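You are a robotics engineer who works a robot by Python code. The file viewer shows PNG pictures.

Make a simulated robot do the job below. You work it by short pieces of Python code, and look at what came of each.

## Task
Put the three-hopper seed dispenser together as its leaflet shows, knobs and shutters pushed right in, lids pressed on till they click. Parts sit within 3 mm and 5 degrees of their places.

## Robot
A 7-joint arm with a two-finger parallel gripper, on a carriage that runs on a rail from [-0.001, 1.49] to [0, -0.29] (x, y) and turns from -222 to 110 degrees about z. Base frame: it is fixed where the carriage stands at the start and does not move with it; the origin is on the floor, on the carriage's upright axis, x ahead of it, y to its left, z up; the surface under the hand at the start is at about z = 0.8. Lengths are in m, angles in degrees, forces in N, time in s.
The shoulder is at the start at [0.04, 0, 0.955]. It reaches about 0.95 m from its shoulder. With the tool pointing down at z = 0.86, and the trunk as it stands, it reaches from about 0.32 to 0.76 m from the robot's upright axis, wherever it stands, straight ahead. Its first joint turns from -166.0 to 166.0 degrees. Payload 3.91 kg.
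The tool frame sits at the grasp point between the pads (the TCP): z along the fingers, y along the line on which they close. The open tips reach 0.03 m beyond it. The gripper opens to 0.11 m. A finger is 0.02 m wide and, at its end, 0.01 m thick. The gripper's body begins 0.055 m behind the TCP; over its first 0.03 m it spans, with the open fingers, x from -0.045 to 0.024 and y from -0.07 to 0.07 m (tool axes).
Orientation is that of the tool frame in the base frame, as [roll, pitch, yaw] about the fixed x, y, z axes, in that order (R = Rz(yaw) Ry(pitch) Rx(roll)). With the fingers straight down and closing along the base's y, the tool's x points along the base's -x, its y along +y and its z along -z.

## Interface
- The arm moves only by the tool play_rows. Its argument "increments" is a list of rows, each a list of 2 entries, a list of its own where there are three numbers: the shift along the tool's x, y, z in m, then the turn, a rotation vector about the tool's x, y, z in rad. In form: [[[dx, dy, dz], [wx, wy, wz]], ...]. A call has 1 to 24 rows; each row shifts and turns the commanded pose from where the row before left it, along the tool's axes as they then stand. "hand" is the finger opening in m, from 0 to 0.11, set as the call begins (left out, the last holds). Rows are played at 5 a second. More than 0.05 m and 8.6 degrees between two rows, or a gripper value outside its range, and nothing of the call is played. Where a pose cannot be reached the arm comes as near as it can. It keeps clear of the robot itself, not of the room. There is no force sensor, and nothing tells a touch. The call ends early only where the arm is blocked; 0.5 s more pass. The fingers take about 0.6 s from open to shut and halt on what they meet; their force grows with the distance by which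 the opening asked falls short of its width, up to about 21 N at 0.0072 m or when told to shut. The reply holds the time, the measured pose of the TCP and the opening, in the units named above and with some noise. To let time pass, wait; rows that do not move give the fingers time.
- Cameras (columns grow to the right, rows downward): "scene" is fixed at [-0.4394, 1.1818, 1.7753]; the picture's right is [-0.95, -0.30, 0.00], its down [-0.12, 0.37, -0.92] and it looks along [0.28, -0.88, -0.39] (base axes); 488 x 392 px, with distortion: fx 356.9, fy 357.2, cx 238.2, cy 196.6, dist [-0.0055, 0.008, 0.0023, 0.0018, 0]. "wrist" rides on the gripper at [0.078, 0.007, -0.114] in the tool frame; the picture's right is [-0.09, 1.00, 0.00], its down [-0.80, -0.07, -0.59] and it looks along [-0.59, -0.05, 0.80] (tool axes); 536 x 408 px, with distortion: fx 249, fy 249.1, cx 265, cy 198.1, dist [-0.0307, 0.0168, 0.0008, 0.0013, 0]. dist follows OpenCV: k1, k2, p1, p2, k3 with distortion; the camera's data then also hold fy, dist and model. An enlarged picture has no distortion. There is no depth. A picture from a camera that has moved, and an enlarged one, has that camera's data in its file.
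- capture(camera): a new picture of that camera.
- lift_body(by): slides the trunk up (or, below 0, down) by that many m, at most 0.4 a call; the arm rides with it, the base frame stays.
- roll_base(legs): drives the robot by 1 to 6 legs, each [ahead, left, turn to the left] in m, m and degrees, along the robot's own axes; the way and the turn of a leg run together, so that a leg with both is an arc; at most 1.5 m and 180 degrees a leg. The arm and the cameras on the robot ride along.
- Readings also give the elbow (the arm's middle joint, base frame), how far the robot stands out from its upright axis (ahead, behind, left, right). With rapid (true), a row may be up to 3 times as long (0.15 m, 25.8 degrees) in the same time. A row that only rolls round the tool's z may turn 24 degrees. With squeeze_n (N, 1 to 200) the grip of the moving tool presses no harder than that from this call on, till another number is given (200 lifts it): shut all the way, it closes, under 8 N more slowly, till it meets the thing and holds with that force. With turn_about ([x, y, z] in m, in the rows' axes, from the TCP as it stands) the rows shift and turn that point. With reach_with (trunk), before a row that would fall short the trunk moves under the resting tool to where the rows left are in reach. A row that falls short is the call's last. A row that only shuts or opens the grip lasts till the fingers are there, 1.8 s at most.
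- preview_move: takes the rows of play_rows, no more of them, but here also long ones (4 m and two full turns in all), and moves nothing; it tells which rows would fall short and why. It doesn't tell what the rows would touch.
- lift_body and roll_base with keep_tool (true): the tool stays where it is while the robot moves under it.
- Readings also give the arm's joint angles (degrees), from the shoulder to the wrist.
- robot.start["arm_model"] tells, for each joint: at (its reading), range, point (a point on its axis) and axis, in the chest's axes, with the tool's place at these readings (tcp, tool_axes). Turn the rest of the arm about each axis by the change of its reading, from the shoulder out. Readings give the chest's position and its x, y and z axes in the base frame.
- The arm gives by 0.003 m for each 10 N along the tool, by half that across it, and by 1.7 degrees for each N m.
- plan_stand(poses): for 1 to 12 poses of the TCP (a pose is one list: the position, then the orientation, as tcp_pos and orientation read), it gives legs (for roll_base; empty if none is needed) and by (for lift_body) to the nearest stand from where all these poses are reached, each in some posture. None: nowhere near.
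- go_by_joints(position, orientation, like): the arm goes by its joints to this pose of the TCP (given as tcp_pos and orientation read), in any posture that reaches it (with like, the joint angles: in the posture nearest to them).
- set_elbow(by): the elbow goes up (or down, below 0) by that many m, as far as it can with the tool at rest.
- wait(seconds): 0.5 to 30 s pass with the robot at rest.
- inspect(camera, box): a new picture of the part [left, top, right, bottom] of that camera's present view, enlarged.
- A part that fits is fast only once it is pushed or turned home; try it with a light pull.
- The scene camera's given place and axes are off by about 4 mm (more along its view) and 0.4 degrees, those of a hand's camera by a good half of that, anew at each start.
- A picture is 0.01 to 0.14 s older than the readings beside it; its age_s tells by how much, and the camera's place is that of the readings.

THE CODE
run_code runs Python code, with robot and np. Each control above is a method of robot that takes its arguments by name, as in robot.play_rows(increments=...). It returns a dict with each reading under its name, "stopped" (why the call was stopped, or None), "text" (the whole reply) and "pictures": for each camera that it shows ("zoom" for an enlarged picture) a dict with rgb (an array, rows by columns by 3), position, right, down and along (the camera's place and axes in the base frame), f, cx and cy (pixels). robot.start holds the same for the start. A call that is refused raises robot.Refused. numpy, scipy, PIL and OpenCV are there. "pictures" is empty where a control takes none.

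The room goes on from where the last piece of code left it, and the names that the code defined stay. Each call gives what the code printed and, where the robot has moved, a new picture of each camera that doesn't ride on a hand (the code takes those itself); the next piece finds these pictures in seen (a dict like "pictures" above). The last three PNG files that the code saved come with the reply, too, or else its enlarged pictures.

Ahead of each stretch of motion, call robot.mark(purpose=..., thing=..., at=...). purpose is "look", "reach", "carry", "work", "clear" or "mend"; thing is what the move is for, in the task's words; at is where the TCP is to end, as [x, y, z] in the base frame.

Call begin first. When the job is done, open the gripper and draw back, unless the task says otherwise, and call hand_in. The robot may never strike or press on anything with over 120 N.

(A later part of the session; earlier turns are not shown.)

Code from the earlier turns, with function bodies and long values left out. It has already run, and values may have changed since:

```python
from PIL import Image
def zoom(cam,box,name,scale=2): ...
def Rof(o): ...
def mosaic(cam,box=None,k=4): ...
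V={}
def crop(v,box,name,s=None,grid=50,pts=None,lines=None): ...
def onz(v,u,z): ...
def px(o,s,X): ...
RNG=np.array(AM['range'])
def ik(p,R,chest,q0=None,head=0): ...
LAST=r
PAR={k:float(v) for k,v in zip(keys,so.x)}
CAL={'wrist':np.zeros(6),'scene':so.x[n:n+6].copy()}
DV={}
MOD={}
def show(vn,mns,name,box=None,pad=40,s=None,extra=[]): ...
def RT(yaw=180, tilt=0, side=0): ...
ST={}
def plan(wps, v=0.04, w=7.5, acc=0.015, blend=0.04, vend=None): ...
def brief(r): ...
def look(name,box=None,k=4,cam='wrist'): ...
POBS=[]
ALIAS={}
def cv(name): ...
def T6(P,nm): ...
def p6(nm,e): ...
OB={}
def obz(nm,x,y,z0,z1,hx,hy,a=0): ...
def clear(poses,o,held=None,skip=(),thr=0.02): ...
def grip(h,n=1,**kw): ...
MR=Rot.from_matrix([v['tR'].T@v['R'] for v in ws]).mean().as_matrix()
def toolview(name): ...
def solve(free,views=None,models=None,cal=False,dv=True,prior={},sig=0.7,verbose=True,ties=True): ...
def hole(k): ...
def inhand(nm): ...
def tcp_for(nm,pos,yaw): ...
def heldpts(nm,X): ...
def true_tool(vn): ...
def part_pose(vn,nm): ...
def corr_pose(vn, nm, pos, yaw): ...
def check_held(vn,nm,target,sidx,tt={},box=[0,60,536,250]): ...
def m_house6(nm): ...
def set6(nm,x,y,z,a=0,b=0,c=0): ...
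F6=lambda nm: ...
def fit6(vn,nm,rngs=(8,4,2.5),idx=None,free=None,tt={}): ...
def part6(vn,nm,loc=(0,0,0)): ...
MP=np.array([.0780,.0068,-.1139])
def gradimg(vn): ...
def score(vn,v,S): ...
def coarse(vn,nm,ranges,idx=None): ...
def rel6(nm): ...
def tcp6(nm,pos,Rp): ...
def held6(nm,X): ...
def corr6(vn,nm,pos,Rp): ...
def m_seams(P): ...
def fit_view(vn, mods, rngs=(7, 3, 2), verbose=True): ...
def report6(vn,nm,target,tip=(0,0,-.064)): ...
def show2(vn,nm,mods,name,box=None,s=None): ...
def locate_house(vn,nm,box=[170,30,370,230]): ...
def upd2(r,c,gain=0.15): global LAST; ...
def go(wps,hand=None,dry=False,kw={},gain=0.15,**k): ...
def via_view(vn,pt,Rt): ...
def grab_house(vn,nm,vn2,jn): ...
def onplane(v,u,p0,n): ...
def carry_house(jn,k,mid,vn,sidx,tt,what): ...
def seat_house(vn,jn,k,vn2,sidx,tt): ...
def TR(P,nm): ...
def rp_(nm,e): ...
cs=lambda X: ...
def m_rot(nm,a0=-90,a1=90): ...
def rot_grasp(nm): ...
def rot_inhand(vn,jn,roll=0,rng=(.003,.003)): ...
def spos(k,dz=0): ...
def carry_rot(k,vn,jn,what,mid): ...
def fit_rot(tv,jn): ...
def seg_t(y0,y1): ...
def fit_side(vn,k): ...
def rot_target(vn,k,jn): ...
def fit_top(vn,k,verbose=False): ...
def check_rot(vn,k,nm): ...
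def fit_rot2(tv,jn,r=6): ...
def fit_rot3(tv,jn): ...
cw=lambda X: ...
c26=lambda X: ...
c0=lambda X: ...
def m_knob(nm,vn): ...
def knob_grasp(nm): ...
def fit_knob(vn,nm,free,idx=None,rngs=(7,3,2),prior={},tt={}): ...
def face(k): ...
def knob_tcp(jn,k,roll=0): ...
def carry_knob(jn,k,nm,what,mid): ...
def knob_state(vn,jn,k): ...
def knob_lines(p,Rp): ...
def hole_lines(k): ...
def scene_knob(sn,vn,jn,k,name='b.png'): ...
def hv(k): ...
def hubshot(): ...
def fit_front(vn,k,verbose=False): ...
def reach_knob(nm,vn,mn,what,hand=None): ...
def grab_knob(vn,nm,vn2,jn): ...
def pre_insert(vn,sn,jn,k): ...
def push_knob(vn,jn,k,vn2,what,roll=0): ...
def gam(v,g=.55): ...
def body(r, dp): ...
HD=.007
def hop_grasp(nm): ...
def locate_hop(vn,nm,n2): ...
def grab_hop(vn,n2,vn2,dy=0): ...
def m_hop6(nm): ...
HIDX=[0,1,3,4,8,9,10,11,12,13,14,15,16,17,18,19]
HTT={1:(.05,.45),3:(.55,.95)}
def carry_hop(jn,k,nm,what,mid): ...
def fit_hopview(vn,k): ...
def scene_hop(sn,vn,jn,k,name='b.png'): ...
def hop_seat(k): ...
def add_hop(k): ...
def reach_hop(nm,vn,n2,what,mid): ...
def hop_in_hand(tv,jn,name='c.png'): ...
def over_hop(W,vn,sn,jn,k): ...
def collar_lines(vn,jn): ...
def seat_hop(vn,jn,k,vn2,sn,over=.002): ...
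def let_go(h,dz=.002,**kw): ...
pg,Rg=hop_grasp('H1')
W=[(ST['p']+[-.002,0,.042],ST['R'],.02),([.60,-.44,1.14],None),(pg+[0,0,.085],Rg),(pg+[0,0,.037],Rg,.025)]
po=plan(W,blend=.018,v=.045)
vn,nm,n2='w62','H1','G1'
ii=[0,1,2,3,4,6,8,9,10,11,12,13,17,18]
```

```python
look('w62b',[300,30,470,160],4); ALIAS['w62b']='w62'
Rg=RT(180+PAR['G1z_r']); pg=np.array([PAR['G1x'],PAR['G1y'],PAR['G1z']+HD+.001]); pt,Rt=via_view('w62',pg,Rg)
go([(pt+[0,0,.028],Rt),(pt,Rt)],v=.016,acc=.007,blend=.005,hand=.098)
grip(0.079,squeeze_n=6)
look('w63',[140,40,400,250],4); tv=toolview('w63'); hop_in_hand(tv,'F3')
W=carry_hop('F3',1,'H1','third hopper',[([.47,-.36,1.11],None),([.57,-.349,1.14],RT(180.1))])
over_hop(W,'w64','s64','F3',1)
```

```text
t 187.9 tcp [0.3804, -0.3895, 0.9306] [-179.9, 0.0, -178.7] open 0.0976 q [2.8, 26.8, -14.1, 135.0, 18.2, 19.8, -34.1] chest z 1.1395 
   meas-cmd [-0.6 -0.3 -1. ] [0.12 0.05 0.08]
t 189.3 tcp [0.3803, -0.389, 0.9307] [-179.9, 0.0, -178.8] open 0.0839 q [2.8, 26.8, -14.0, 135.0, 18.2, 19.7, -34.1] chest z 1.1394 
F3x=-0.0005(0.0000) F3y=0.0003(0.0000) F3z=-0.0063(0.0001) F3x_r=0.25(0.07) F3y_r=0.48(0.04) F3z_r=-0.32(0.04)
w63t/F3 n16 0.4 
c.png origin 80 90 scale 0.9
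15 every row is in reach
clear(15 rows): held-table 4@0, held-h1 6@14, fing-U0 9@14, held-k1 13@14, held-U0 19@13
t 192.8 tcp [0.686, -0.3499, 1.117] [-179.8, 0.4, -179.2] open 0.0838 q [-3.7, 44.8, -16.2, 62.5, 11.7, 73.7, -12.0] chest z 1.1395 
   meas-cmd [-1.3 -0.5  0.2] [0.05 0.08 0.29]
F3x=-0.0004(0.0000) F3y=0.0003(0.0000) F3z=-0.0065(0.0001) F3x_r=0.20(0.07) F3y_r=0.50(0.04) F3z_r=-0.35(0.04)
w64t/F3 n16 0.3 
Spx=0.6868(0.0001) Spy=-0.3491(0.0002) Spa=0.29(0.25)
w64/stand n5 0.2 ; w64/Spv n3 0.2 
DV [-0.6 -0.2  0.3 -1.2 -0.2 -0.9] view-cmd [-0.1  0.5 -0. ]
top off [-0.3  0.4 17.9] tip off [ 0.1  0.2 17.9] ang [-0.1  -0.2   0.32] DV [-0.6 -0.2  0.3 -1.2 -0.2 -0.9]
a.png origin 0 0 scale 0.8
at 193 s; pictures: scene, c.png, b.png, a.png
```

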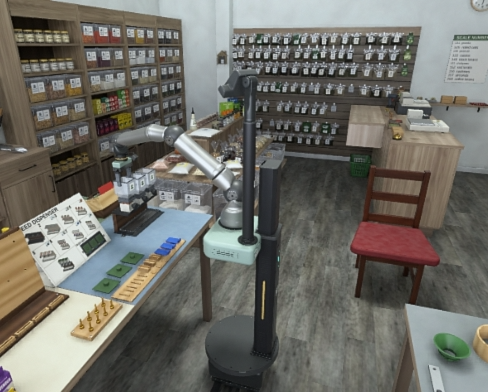

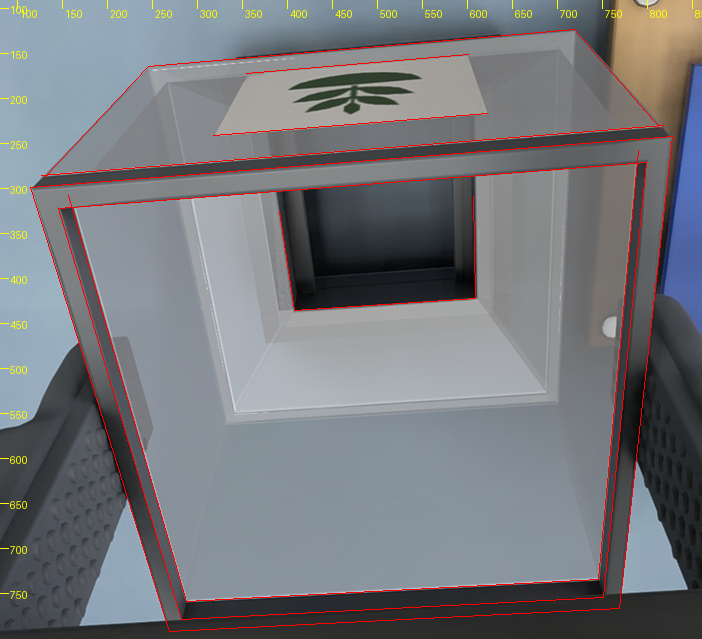

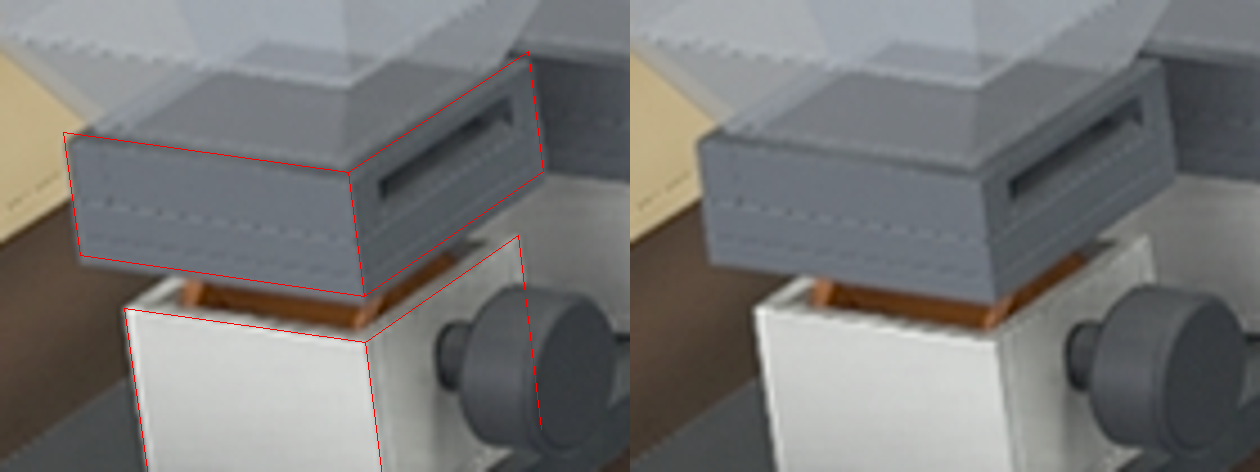

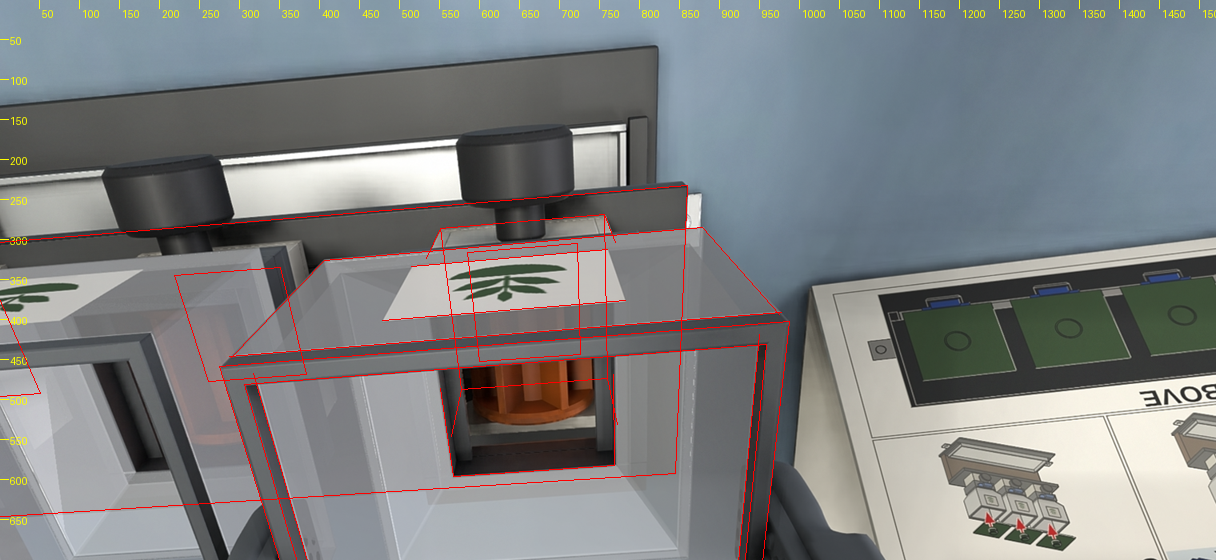

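```python
seat_hop('w64','F3',1,'w65','s65')
look('w65b',[430,65,536,190],6); ALIAS['w65b']='w65'
crop(gam(V['w65b'],.8),[0,0,636,750],'a.png',1.35)
crop(V['w62b'],[0,0,680,520],'c.png',1.7)
```

```text
t 194.2 tcp [0.6875, -0.35, 1.099] [-179.9, 0.4, -179.3] open 0.0838 q [-4.7, 45.9, -18.0, 63.7, 13.3, 71.9, -13.0] chest z 1.1397 
   meas-cmd [ 0.6 -0.3  2. ] [0.14 0.07 0.15]
F3x=-0.0004(0.0001) F3y=0.0003(0.0001) F3z=-0.0064(0.0001) F3x_r=0.18(0.08) F3y_r=0.70(0.06) F3z_r=-0.36(0.06)
w65t/F3 n16 0.3 
Spx=0.6872(0.0002) Spy=-0.3494(0.0002) Spa=0.25(0.30)
w65/stand n5 0.3 ; w65/Spv n3 0.3 
DV [-0.2 -0.9 -0.4  0.6 -0.4 -0.5] view-cmd [ 1.1 -0.3  2.5]
top off [ 0.5 -0.4  0.6] tip off [-0.2 -0.4  0.6] ang [0.01 0.35 0.29] DV [-0.2 -0.9 -0.4  0.6 -0.4 -0.5]
at 194 s; pictures: scene, b.png, a.png, c.png
```

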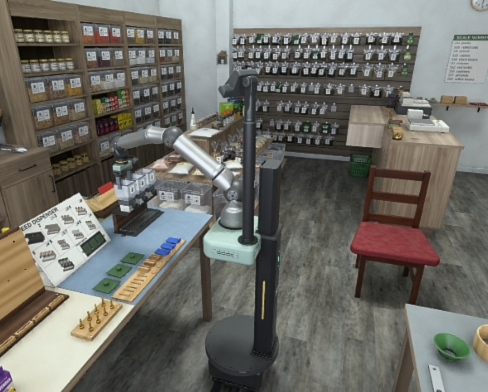

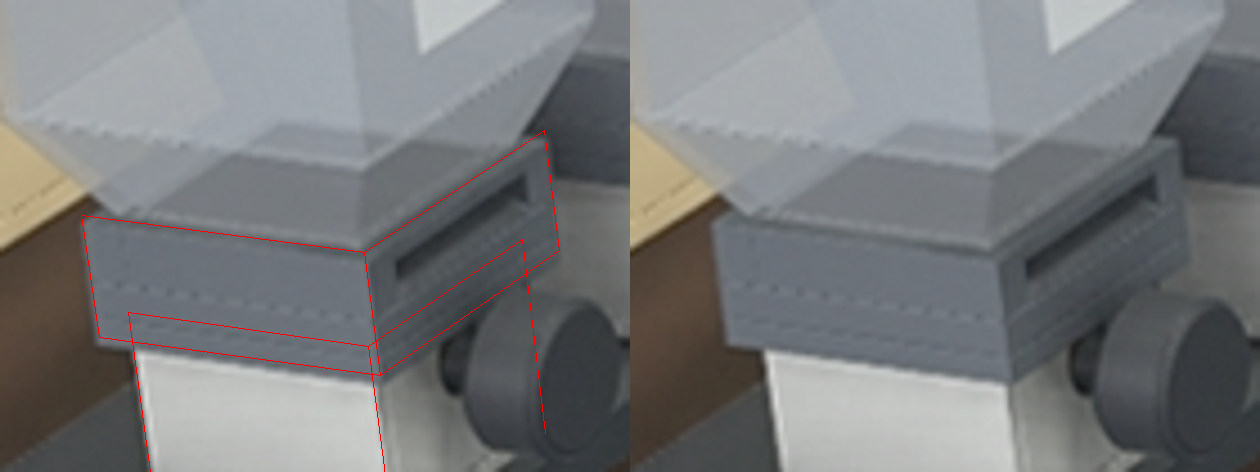

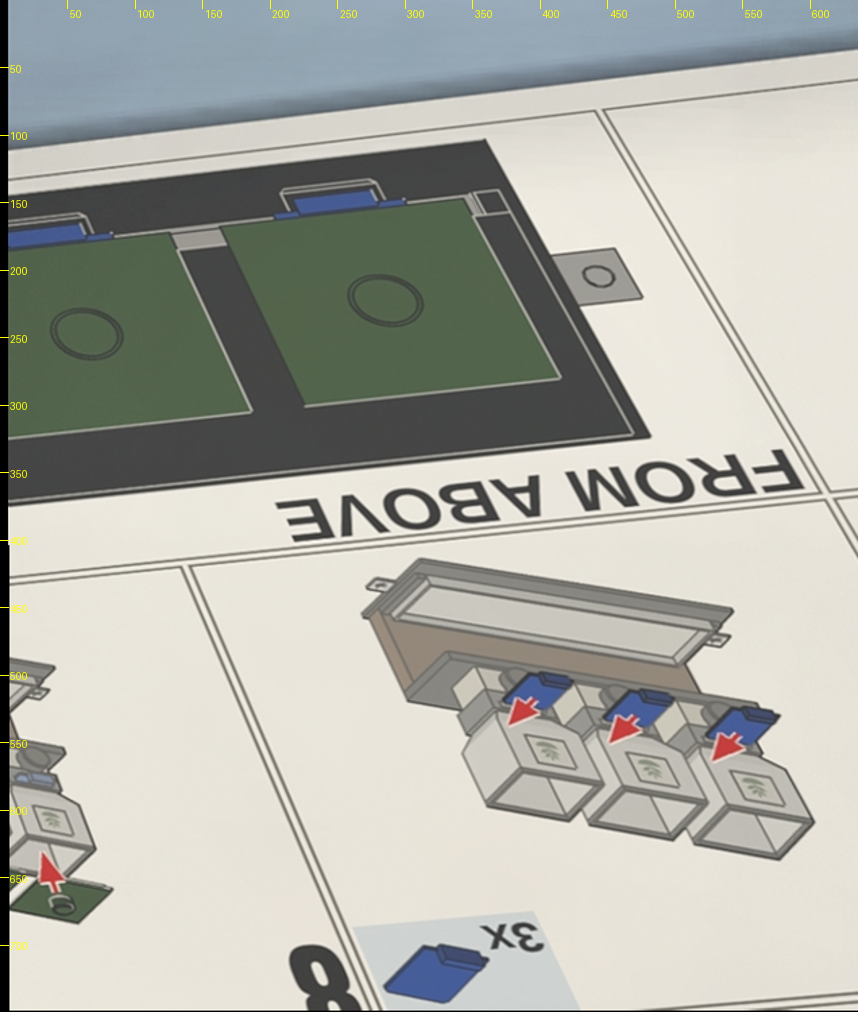

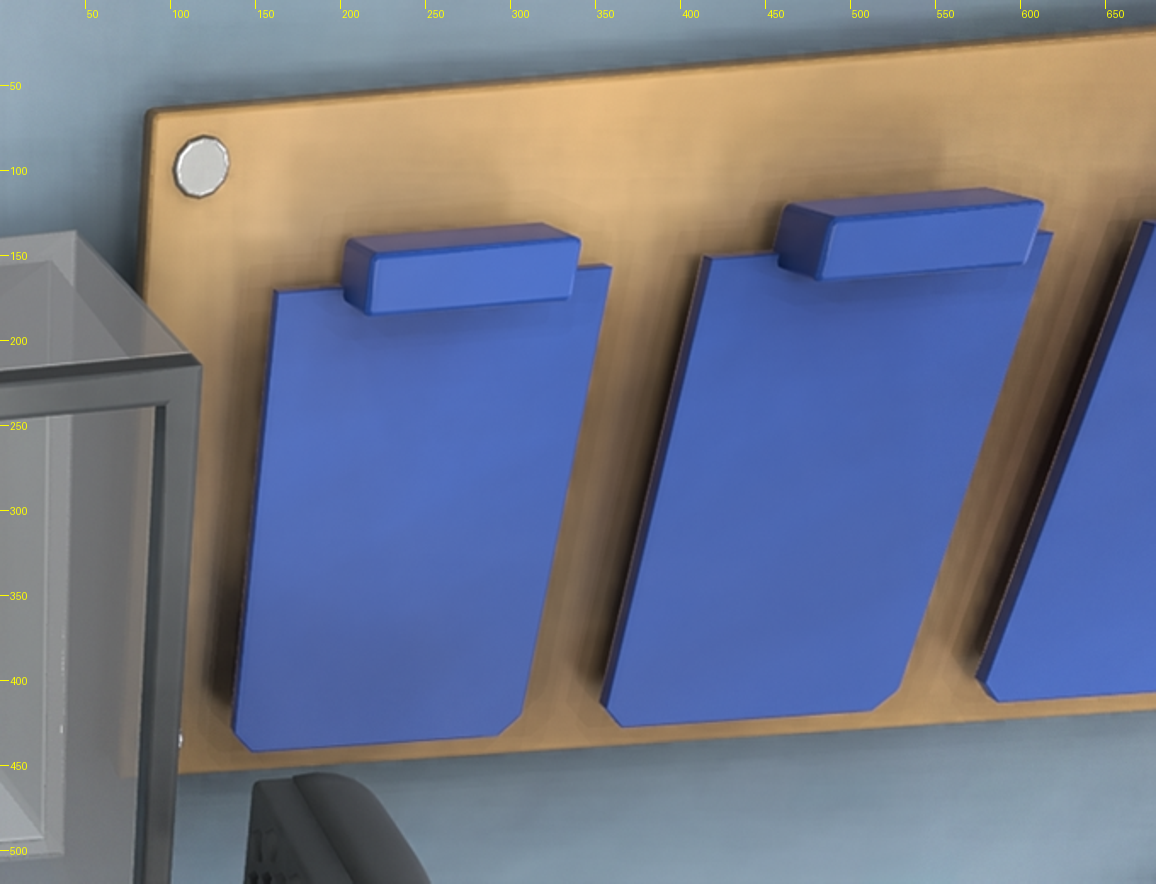

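```python
add_hop(1)
robot.mark(purpose='clear',thing='third hopper',at=(ST['p']+[0,0,.04]).round(4).tolist())
let_go(.091,squeeze_n=7)
PAR.update(pL=.072,pw=.023,pc=.003,pt=.004,q0=-.006,q1=.002,qw=.015,qz=.012,qb=-.004)
for nm,y in(('P1',-.29),('P2',-.233),('P3',-.176)): set6(nm,.352,y,.822)
cb=lambda X:np.array(px((0,0),1.7,X)); c5=lambda X:np.array(px((0,0),1.3,X))
HT=['q0,-qw,qz','q0,qw,qz','q1,qw,qz','q1,-qw,qz','q0,-qw,qb','q0,qw,qb']
for vn,cf,nm,L_ in [('w62b',cb,'P1',list(zip([(371,253),(580,239),(573,298),(366,315),(347,240),(542,223)],HT))+[((275,292),'0,-pw,0'),((611,267),'0,pw,0'),((233,733),'pL-pc,-pw,0'),((251,751),'pL,-pw+pc,0'),((499,735),'pL,pw-pc,0'),((522,713),'pL-pc,pw,0')]),
 ('w62b',cb,'P2',list(zip([(832,217),(1044,201),(1027,262),(818,280),(786,205),(988,188)],HT))+[((712,257),'0,-pw,0'),((1053,233),'0,pw,0'),((608,709),'pL-pc,-pw,0'),((622,727),'pL,-pw+pc,0'),((874,710),'pL,pw-pc,0'),((900,688),'pL-pc,pw,0'),((702,257),'0,-pw,-pt'),((600,701),'pL-pc,-pw,-pt')]),
 ('w50b',c5,'P1',list(zip([(106,402),(281,386),(307,429),(138,443),(170,360),(335,347)],HT))+[((403,380),'0,pw,0'),((414,374),'0,pw,-pt'),((382,717),'pL,-pw+pc,0'),((583,704),'pL,pw-pc,0')]),
 ('w50b',c5,'P2',list(zip([(487,376),(670,354),(688,399),(512,414),(536,331),(705,318)],HT))+[((770,352),'0,pw,0'),((684,698),'pL,-pw+pc,0'),((891,684),'pL,pw-pc,0'),((659,686),'pL-pc,-pw,0')]),
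 ('w50b',c5,'P3',list(zip([(888,338),(1075,323),(1082,368),(902,383),(912,301),(1086,287)],HT))+[((858,346),'0,-pw,0'),((1153,322),'0,pw,0')])]:
    for X,e in L_: POBS.append((vn,nm,p6(nm,e),cf(X)))
for nm,L_ in dict(P1=[(388,138),(501,126)],P2=[(533,122),(649,111)],P3=[(680,106),(796,94)]).items():
    for X,e in zip(L_,['0,-pw,0','0,pw,0']): POBS.append(('w0',nm,p6(nm,e),np.array(X,float)))
rp=solve([nm+c for nm in('P1','P2','P3') for c in('x','y','z','z_r')]+'pL pw pc pt q0 q1 qw qz qb'.split(),models=['P1','P2','P3'],dv=['w50','w62'],ties=False); print(DV['w50'],DV['w62'])
def m_shut(nm):
    def g(P):
        T=T6(P,nm); L,w,c,q0,q1,qw,qz,qb=[P[k] for k in 'pL pw pc q0 q1 qw qz qb'.split()]
        return [(T(0,-w,0),T(L-c,-w,0)),(T(0,w,0),T(L-c,w,0)),(T(L,-w+c,0),T(L,w-c,0)),(T(L-c,-w,0),T(L,-w+c,0)),(T(L-c,w,0),T(L,w-c,0)),
          (T(q0,-qw,qz),T(q0,qw,qz)),(T(q1,-qw,qz),T(q1,qw,qz)),(T(q0,-qw,qz),T(q1,-qw,qz)),(T(q0,qw,qz),T(q1,qw,qz)),(T(q0,-qw,qb),T(q0,qw,qb)),
          (T(0,-w,0),T(0,-qw,0)),(T(0,qw,0),T(0,w,0)),(T(q0,-qw,qb),T(q0,-qw,qz)),(T(q0,qw,qb),T(q0,qw,qz))]
    return g
for nm in('P1','P2','P3'): MOD[nm]=m_shut(nm)
show('w50b',['P1','P2','P3'],'a.png',box=[50,190,920,600],s=1.35)
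v=cv('w50b'); print('board',onz(v,c5((55,294)),.809))
crop(V['w5'],[0,200,450,420],'b.png',2.6)
```

```text
t 195.2 tcp [0.6866, -0.3501, 1.0984] [179.9, 0.8, -179.4] open 0.0917 q [-4.7, 45.6, -17.9, 64.5, 13.5, 71.2, -13.2] chest z 1.1395 
P1x=0.3527(0.0002) P1y=-0.2912(0.0003) P1z=0.8178(0.0006) P1z_r=0.20(0.10) P2x=0.3526(0.0002) P2y=-0.2307(0.0003) P2z=0.8181(0.0006) P2z_r=0.11(0.09) P3x=0.3528(0.0002) P3y=-0.1704(0.0003) P3z=0.8176(0.0008) P3z_r=0.09(0.25) pL=0.0695(0.0002) pw=0.0234(0.0001) pc=0.0033(0.0001) pt=0.0027(0.0003) q0=-0.0058(0.0001) q1=0.0015(0.0001) qw=0.0138(0.0001) qz=0.0107(0.0001) qb=-0.0023(0.0002)
w62b/P1.pt n12 0.5 [2]; w62b/P2.pt n14 0.4 ; w50b/P1.pt n10 0.3 ; w50b/P2.pt n10 0.4 [36, 42]; w50b/P3.pt n8 0.5 [47]; w0/P1.pt n2 0.2 ; w0/P2.pt n2 0.7 ; w0/P3.pt n2 1.4 [58, 59]
[-0.0003  0.0006  0.0002 -0.0006  0.     -0.0002] [-0.0002 -0.0002 -0.0001  0.0004  0.     -0.0003]
a.png origin 50 190 scale 1.35
board [ 0.3369 -0.3229  0.809 ]
at 195 s; pictures: scene, a.png, b.png
```

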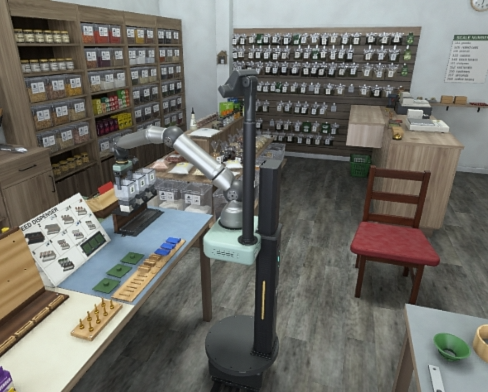

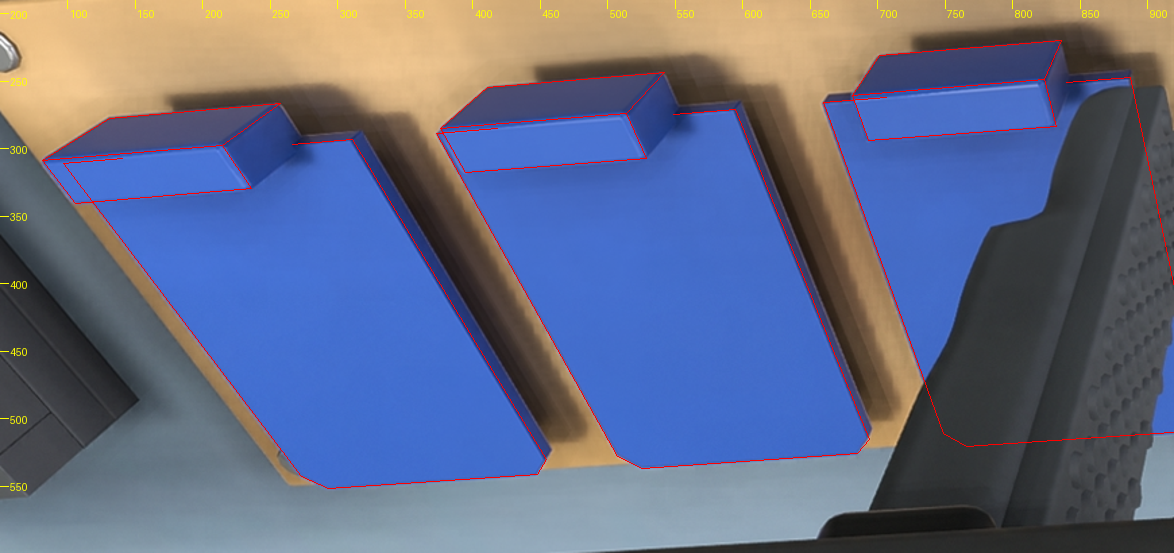

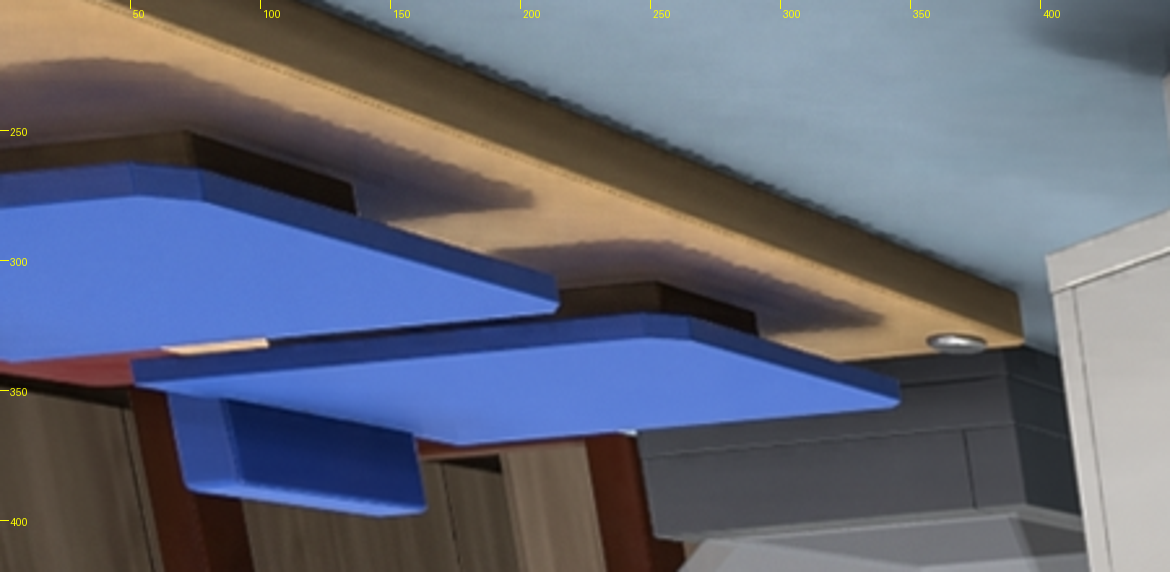

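```python
TH=25
def shut_grasp(nm,th=TH):
    R=Rof([0,0,PAR[nm+'z_r']])@RT(180,th); T=T6(PAR,nm)
    # leading tip corner of the finger: 5 mm ahead of the plate's rear edge, 4.5 mm above the plate
    return T(.0065,0,.0048)-R@[-.01,0,.03],R
def slot(k): return spos(k)+[-.0328,0,.0128]     # middle of the slot mouth
pg,Rg=shut_grasp('P1'); rel=Rg.T@(np.array([PAR['P1'+c] for c in 'xyz'])-pg); print(pg,rel)
for u,w in[(-.006,-.003),(-.006,.011),(.002,.011),(.002,0)]: print((Rg.T@(T6(PAR,'P1')(u,0,w)-pg)*1000).round(1))
def shut_tcp(k,ins): return slot(k)+[-.0695+ins,0,.001]-Rg@rel
q=np.array(LAST['joint angles'])
for by in(-.1,-.06,0,.04):
    ch=np.array([0,by,1.14]); print('base',by)
    for nm in('P1','P2','P3'): print('  ',nm,ik(*shut_grasp(nm),ch,np.array([40,40,0,130,-40,-25,0.])))
    for k in(-1,0,1): print('  ',k,ik(shut_tcp(k,.057),Rg,ch,np.array([30,50,0,60,20,40,-40.])))
sv_=dict(ST); ST['p'],ST['R']=shut_tcp(0,-.01),Rg; clear([(shut_tcp(0,.057),Rg)],.036); ST['p']=pg+[0,0,.03]; OB.pop('shutters'); obz('board',.38,-.07,.8,.808,.05,.262); clear([(pg,Rg)],.036); ST.update(sv_)
z=zoom('scene',[105,150,145,182],'a.png',2)
```

```text
[ 0.3374 -0.2913  0.8456] [-0.0021 -0.      0.0316]
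[ 4.6 -0.  31.8]
[-1.3 -0.  19.1]
[-8.5 -0.  22.5]
[-3.9 -0.  32.4]
base -0.1
   P1 (array([ 41. ,  42.8,  -1.3, 143.4, -36.1, -30.3,  -6.9]), 0.0)
   P2 (array([ 107.2,  108.7,   71.5,  147. ,   49. ,  -77.4, -137.8]), 11.2)
   P3 (array([  95.3,  111.2,   70.7,  147. ,   45.3,  -83.2, -127.1]), 32.4)
   -1 (array([ 42.9,  56.1,   0.7,  59.2,  21.9,  48.1, -55.1]), 0.0)
   0 (array([ 36. ,  45.4,   1.1,  80.1,  23.2,  36. , -52.2]), 0.0)
   1 (array([ 27.3,  38.4,   1.1,  93.5,  22.9,  27.3, -45.3]), 0.0)
base -0.06
   P1 (array([ 47.1,  42.9,  -0.6, 138.8, -45.6, -26.5,  -2.3]), 0.0)
   P2 (array([ 37.6,  42.8,  -1.5, 145.5, -31.6, -32.4,  -8.2]), 0.0)
   P3 (array([ 104.4,  111.8,   71.7,  147. ,   47.5,  -80.9, -136.2]), 19.3)
   -1 (array([ 45.1,  62.1,   0.5,  47.1,  21.1,  54.5, -55. ]), 0.0)
   0 (array([ 38.8,  48.9,   1. ,  73.2,  22.9,  40.1, -53.8]), 0.0)
   1 (array([ 30.9,  40.8,   1.2,  89. ,  23.3,  30.4, -48.5]), 0.0)
base 0
   P1 (array([ 54.6,  44. ,   0.5, 131.1, -63.7, -22.2,  10.1]), 0.0)
   P2 (array([ 47. ,  42.9,  -0.6, 139. , -45.4, -26.6,  -2.4]), 0.0)
   P3 (array([ 37.5,  42.9,  -1.5, 145.5, -31.4, -32.5,  -8.3]), 0.0)
   -1 (array([ 48.6,  79.7,   4.7,  11.7,  14.6,  71.6, -51.1]), 6.7)
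   0 (array([ 42.6,  55.5,   0.7,  60.4,  22. ,  47.4, -55.1]), 0.0)
   1 (array([ 35.7,  45.1,   1.1,  80.6,  23.2,  35.7, -52. ]), 0.0)
base 0.04
   P1 (array([ 56.6,  45.3,  -1.1, 125.3, -78.3, -22.1,  22.6]), 0.0)
   P2 (array([ 52.4,  43.5,   0.3, 133.9, -56.8, -23.3,   4.9]), 0.0)
   P3 (array([ 43.9,  42.8,  -1. , 141.3, -40.3, -28.5,  -5. ]), 0.0)
   -1 (array([ 50.5,  80. ,   4.6,  11.7,  15.3,  69.3, -53.2]), 31.9)
   0 (array([ 44.8,  61.2,   0.5,  48.8,  21.2,  53.6, -55.1]), 0.0)
   1 (array([ 38.5,  48.6,   1. ,  73.9,  22.9,  39.7, -53.6]), 0.0)
clear(1 rows): body-U0 3@0, fing-Uf0 4@0, fing-Uc0 6@0, fing-U0 7@0, fing-k0 8@0, fing-h0 14@0, body-U-1 20@0
clear(1 rows): fing-board 6@0, fing-table 14@0
at 195 s; pictures: a.png
```

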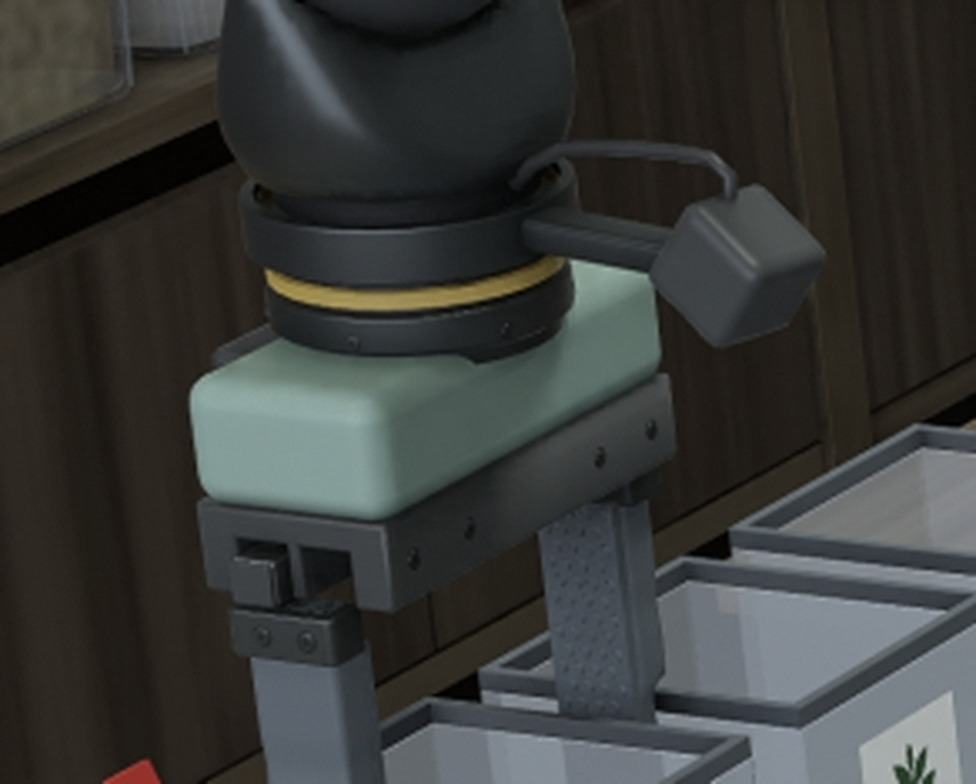

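```python
import inspect as _i
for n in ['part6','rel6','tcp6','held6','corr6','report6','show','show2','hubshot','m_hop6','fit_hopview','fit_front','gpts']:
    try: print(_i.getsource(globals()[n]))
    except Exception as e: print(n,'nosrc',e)
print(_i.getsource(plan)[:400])
print({k:round(PAR[k],4) for k in 'pL pw pc q0 q1 qw qz qb'.split()}, TH, MP, MR, CAL)
Image.fromarray(robot.capture(camera='scene')['pictures']['scene']['rgb']).resize((1220,980),Image.LANCZOS).save('sc.png')
Image.fromarray(V['w0']['rgb']).resize((1340,1020)).save('w0.png')
```

```text
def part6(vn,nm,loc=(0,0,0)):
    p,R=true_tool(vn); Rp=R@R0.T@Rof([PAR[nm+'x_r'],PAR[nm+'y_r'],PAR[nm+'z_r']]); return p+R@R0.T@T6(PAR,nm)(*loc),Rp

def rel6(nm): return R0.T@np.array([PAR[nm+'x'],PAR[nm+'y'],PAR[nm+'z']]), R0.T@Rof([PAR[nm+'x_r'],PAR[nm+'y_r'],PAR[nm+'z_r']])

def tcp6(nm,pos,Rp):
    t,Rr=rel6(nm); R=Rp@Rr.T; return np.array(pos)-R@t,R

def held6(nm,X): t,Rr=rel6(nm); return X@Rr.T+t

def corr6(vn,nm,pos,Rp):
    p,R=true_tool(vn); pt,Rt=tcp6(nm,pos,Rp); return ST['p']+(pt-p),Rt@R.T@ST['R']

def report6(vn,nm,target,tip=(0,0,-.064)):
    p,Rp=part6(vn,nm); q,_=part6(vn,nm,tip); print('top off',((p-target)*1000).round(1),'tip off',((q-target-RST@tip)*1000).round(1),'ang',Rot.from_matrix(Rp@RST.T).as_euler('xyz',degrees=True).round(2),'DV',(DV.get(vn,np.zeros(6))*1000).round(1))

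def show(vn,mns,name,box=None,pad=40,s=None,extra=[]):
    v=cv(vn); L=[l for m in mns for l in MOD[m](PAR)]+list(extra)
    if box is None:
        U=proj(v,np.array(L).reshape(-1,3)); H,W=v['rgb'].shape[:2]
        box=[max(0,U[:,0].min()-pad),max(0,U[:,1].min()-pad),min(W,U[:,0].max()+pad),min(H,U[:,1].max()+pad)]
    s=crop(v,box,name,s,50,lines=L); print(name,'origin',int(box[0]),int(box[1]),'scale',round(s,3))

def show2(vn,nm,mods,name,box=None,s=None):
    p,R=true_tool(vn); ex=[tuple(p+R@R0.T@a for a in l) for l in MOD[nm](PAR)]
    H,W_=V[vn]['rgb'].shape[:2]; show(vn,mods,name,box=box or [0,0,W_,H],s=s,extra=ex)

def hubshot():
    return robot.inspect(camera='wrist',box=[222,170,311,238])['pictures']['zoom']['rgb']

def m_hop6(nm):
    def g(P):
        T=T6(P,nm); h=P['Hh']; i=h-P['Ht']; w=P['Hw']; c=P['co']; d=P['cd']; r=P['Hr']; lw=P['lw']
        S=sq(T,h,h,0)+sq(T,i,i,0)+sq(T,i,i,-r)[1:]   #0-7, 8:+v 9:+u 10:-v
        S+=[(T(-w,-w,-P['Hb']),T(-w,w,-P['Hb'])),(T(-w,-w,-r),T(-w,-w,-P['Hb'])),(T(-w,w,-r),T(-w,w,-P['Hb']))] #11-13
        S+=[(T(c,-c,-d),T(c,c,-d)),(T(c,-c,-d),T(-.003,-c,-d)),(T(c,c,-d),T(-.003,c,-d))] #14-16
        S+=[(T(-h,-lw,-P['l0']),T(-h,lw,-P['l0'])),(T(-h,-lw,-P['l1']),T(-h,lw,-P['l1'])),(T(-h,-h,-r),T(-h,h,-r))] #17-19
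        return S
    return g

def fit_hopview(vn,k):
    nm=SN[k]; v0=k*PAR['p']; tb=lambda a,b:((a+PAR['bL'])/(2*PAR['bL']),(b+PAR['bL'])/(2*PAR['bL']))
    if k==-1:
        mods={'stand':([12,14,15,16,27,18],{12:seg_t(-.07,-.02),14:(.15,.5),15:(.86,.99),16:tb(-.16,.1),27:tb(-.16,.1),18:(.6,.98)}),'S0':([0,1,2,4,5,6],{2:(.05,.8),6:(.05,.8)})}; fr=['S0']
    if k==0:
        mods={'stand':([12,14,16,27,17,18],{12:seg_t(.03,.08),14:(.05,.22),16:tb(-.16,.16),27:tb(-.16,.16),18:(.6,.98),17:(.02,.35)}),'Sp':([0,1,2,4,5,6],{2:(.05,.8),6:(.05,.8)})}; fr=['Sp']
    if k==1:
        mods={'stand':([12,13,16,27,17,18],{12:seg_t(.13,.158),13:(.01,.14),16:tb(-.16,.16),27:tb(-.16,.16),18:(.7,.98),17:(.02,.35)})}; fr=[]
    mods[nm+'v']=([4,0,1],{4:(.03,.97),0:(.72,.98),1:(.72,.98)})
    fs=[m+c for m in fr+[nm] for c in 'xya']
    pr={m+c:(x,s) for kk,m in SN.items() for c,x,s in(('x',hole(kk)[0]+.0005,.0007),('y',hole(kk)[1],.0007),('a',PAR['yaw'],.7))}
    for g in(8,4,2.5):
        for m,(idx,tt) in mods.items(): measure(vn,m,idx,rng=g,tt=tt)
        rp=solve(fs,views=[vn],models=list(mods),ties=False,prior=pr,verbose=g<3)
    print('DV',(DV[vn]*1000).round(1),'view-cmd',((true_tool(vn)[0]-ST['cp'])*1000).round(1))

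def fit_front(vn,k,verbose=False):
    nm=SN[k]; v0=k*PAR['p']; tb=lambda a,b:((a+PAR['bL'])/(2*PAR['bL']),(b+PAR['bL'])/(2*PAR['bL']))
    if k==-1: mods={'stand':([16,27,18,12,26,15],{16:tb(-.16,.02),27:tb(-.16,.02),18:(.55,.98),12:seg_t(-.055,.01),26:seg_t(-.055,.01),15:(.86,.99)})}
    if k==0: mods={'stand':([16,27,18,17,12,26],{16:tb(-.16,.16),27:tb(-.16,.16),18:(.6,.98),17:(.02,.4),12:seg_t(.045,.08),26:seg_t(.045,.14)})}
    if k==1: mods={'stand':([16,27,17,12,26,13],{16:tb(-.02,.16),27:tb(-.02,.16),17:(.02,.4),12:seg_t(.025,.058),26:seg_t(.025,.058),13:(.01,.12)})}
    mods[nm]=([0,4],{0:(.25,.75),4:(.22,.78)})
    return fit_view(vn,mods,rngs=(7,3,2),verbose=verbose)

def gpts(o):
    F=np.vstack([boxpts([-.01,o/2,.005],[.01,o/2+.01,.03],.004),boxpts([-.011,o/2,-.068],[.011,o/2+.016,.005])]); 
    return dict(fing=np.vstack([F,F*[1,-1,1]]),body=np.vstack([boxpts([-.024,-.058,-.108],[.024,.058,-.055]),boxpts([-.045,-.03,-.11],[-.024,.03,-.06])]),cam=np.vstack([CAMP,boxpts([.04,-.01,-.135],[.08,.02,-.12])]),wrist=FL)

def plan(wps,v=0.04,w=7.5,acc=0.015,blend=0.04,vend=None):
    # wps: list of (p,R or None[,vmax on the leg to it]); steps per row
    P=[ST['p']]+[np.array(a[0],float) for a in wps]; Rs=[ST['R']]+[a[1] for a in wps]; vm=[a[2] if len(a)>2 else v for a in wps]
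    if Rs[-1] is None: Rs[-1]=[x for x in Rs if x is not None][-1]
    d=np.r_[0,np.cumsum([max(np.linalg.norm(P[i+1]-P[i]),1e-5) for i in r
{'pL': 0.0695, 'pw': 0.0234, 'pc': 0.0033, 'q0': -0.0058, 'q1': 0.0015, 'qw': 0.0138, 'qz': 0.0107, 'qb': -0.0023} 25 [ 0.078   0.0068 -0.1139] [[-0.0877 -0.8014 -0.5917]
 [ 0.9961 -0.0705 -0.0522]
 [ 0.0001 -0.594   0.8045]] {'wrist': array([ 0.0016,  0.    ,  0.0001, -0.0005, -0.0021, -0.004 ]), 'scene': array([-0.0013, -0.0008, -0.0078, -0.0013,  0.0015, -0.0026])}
at 195 s; pictures: sc.png, w0.png
```

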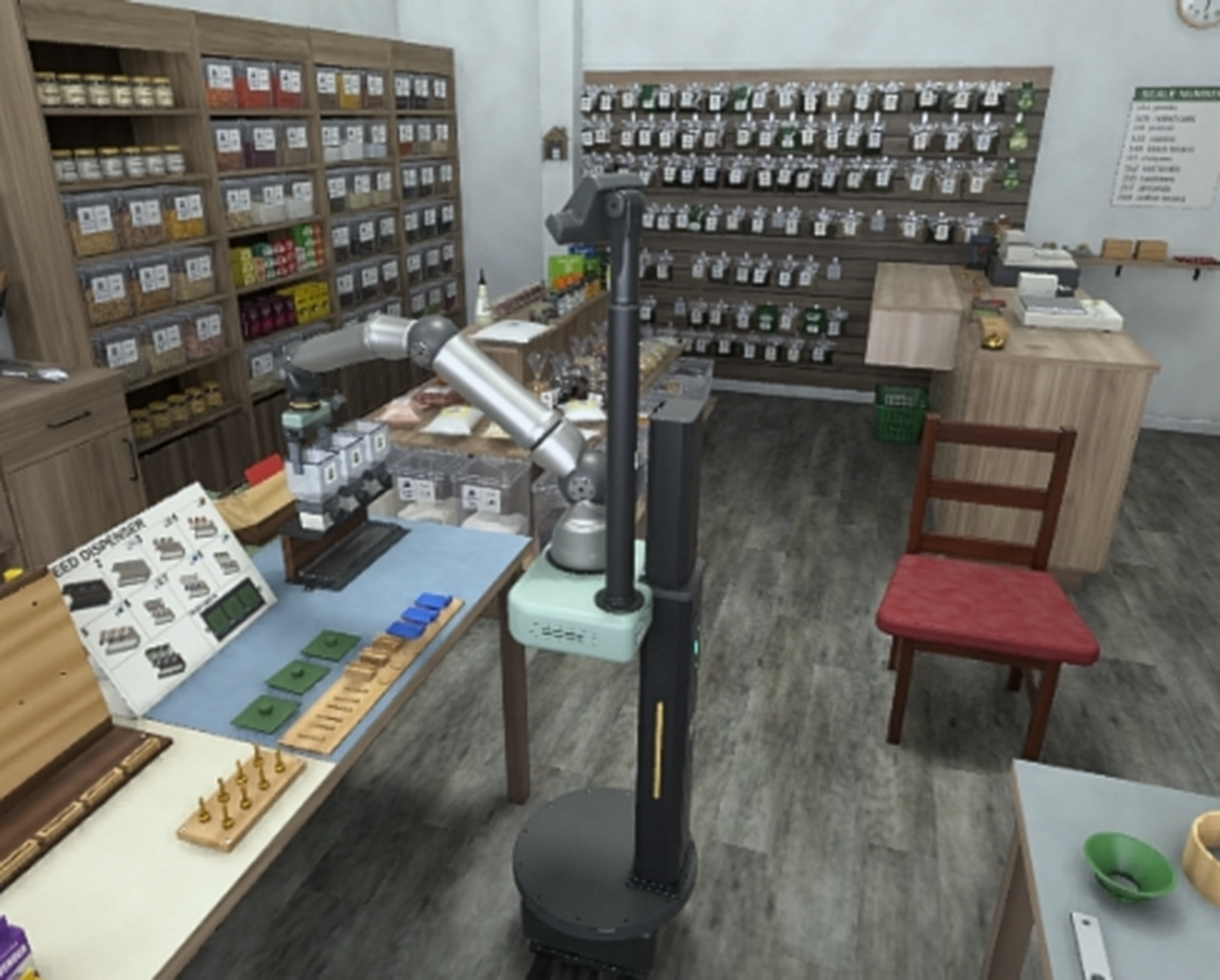

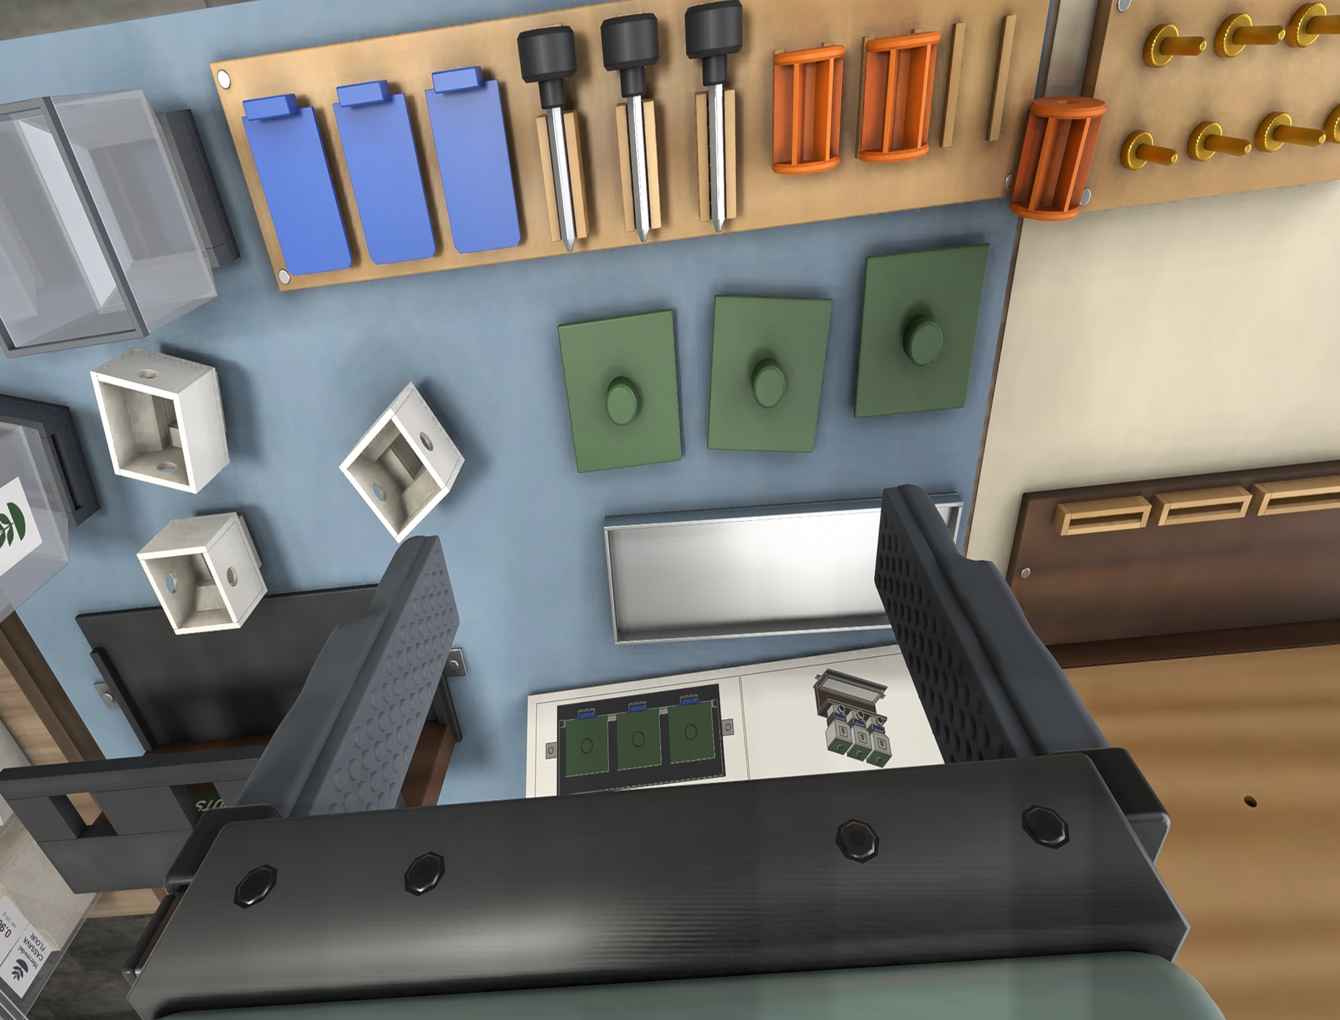

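```python
A1=np.array([.686,-.3497,1.150]); A2=np.array([.62,-.343,1.150]); A3=np.array([.52,-.325,1.085])
wp=[(A1,ST['R']),(A2,None),(A3,RT(180,18))]
cm=go(wp,dry=True); clear(cm,.091)
q=np.array(LAST['joint angles'])
for cy in(-.293,-.2,-.13,-.06):
    ch=np.array([.0006,cy,1.1395]); q,e=ik(A3,RT(180,18),ch,q); print(cy,q,e)
for th in (25,27,28):
    g,Rg_=shut_grasp('P1',th)
    for cy in (-.08,-.06,-.04,-.02):
        ch=np.array([.0006,cy,1.1395]); print(th,cy,ik(g,Rg_,ch,q),ik(g+[-.01,0,.04],Rg_,ch,q)[0][3],ik(np.array([.626,-.558,1.016]),Rg_,ch,np.array([-40,40,0,80,0,20,-20.])))
print(RNG)
```

```text
9 every row is in reach
clear(9 rows): fing-U1 2@0, fing-U0 4@0
-0.293 [  0.6  14.1  -4.2 119.2   5.1  28.9  -8.6] 0.0
-0.2 [ 15.9  16.2  -0.9 116.   10.5  30.9 -25. ] 0.0
-0.13 [ 25.   19.3  -0.1 111.3  13.7  33.8 -35.5] 0.0
-0.06 [ 32.5  23.6   0.  104.5  15.8  37.6 -43.8] 0.0
25 -0.08 (array([ 56.7,  43.5,  11.7, 141.3, -28. , -23.3, -21.8]), 0.0) 144.3 (array([ 44.2,  58.6,   0.9,  54. ,  21.2,  50.9, -55.1]), 0.0)
25 -0.06 (array([  30.9,   44.6,  -17.4,  138.9,  125.3,   35.7, -167.6]), 0.0) 141.9 (array([ 45.4,  61.8,   1. ,  47.5,  20.6,  54.3, -54.9]), 0.0)
25 -0.04 (array([  34.8,   44.6,  -16. ,  136.4,  121.2,   33.9, -166.1]), 0.0) 139.3 (array([ 46.5,  65.8,   1.1,  39.5,  19.8,  58.4, -54.4]), 0.0)
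25 -0.02 (array([  38.7,   44.7,  -14.4,  133.8,  116.9,   32.1, -164.1]), 0.0) 136.6 (array([ 47.5,  71.6,   1.4,  27.8,  18.7,  64.4, -53.2]), 0.0)
27 -0.08 (array([ 56.9,  44.1,  10.9, 141.9, -30.3, -26.4, -20.8]), 0.0) 145.0 (array([ 44.8,  57.9,   1.3,  56. ,  23.5,  48.7, -57.4]), 0.0)
27 -0.06 (array([ 60.7,  44.4,  12.2, 139.5, -33.9, -23.5, -19.8]), 0.0) 142.5 (array([ 45.9,  60.9,   1.4,  49.8,  22.8,  52. , -57.1]), 0.0)
27 -0.04 (array([  35.9,   45.2,  -15.9,  137. ,  122.8,   36.6, -168.6]), 0.0) 139.9 (array([ 47. ,  64.7,   1.4,  42.4,  22. ,  55.8, -56.5]), 0.0)
27 -0.02 (array([ 69.2,  45.7,  16.9, 134.4, -40. , -17.1, -18.9]), 0.0) 137.2 (array([ 48. ,  69.7,   1.6,  32.3,  20.9,  61. , -55.3]), 0.0)
28 -0.08 (array([ 57.1,  44.5,  10.5, 142.1, -31.3, -27.9, -20.4]), 0.0) 145.3 (array([ 45.1,  57.5,   1.6,  57. ,  24.7,  47.6, -58.6]), 0.0)
28 -0.06 (array([ 60.7,  44.7,  11.7, 139.7, -35. , -25.1, -19.2]), 0.0) 142.8 (array([ 46.2,  60.5,   1.6,  50.9,  23.9,  50.8, -58.2]), 0.0)
28 -0.04 (array([ 64.4,  45.1,  13.2, 137.2, -38.9, -22.2, -17.8]), 0.0) 140.2 (array([ 47.2,  64.1,   1.6,  43.7,  23.1,  54.6, -57.6]), 0.0)
28 -0.02 (array([ 68.4,  45.8,  15.4, 134.6, -42.7, -19.1, -16.4]), 0.0) 137.5 (array([ 48.2,  68.9,   1.8,  34.1,  22. ,  59.5, -56.4]), 0.0)
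[[-164.  164.]
 [ -84.  118.]
 [-147.  147.]
 [   2.  147.]
 [-164.  164.]
 [-115.  115.]
 [-172.  172.]]
at 195 s; pictures: scene
```

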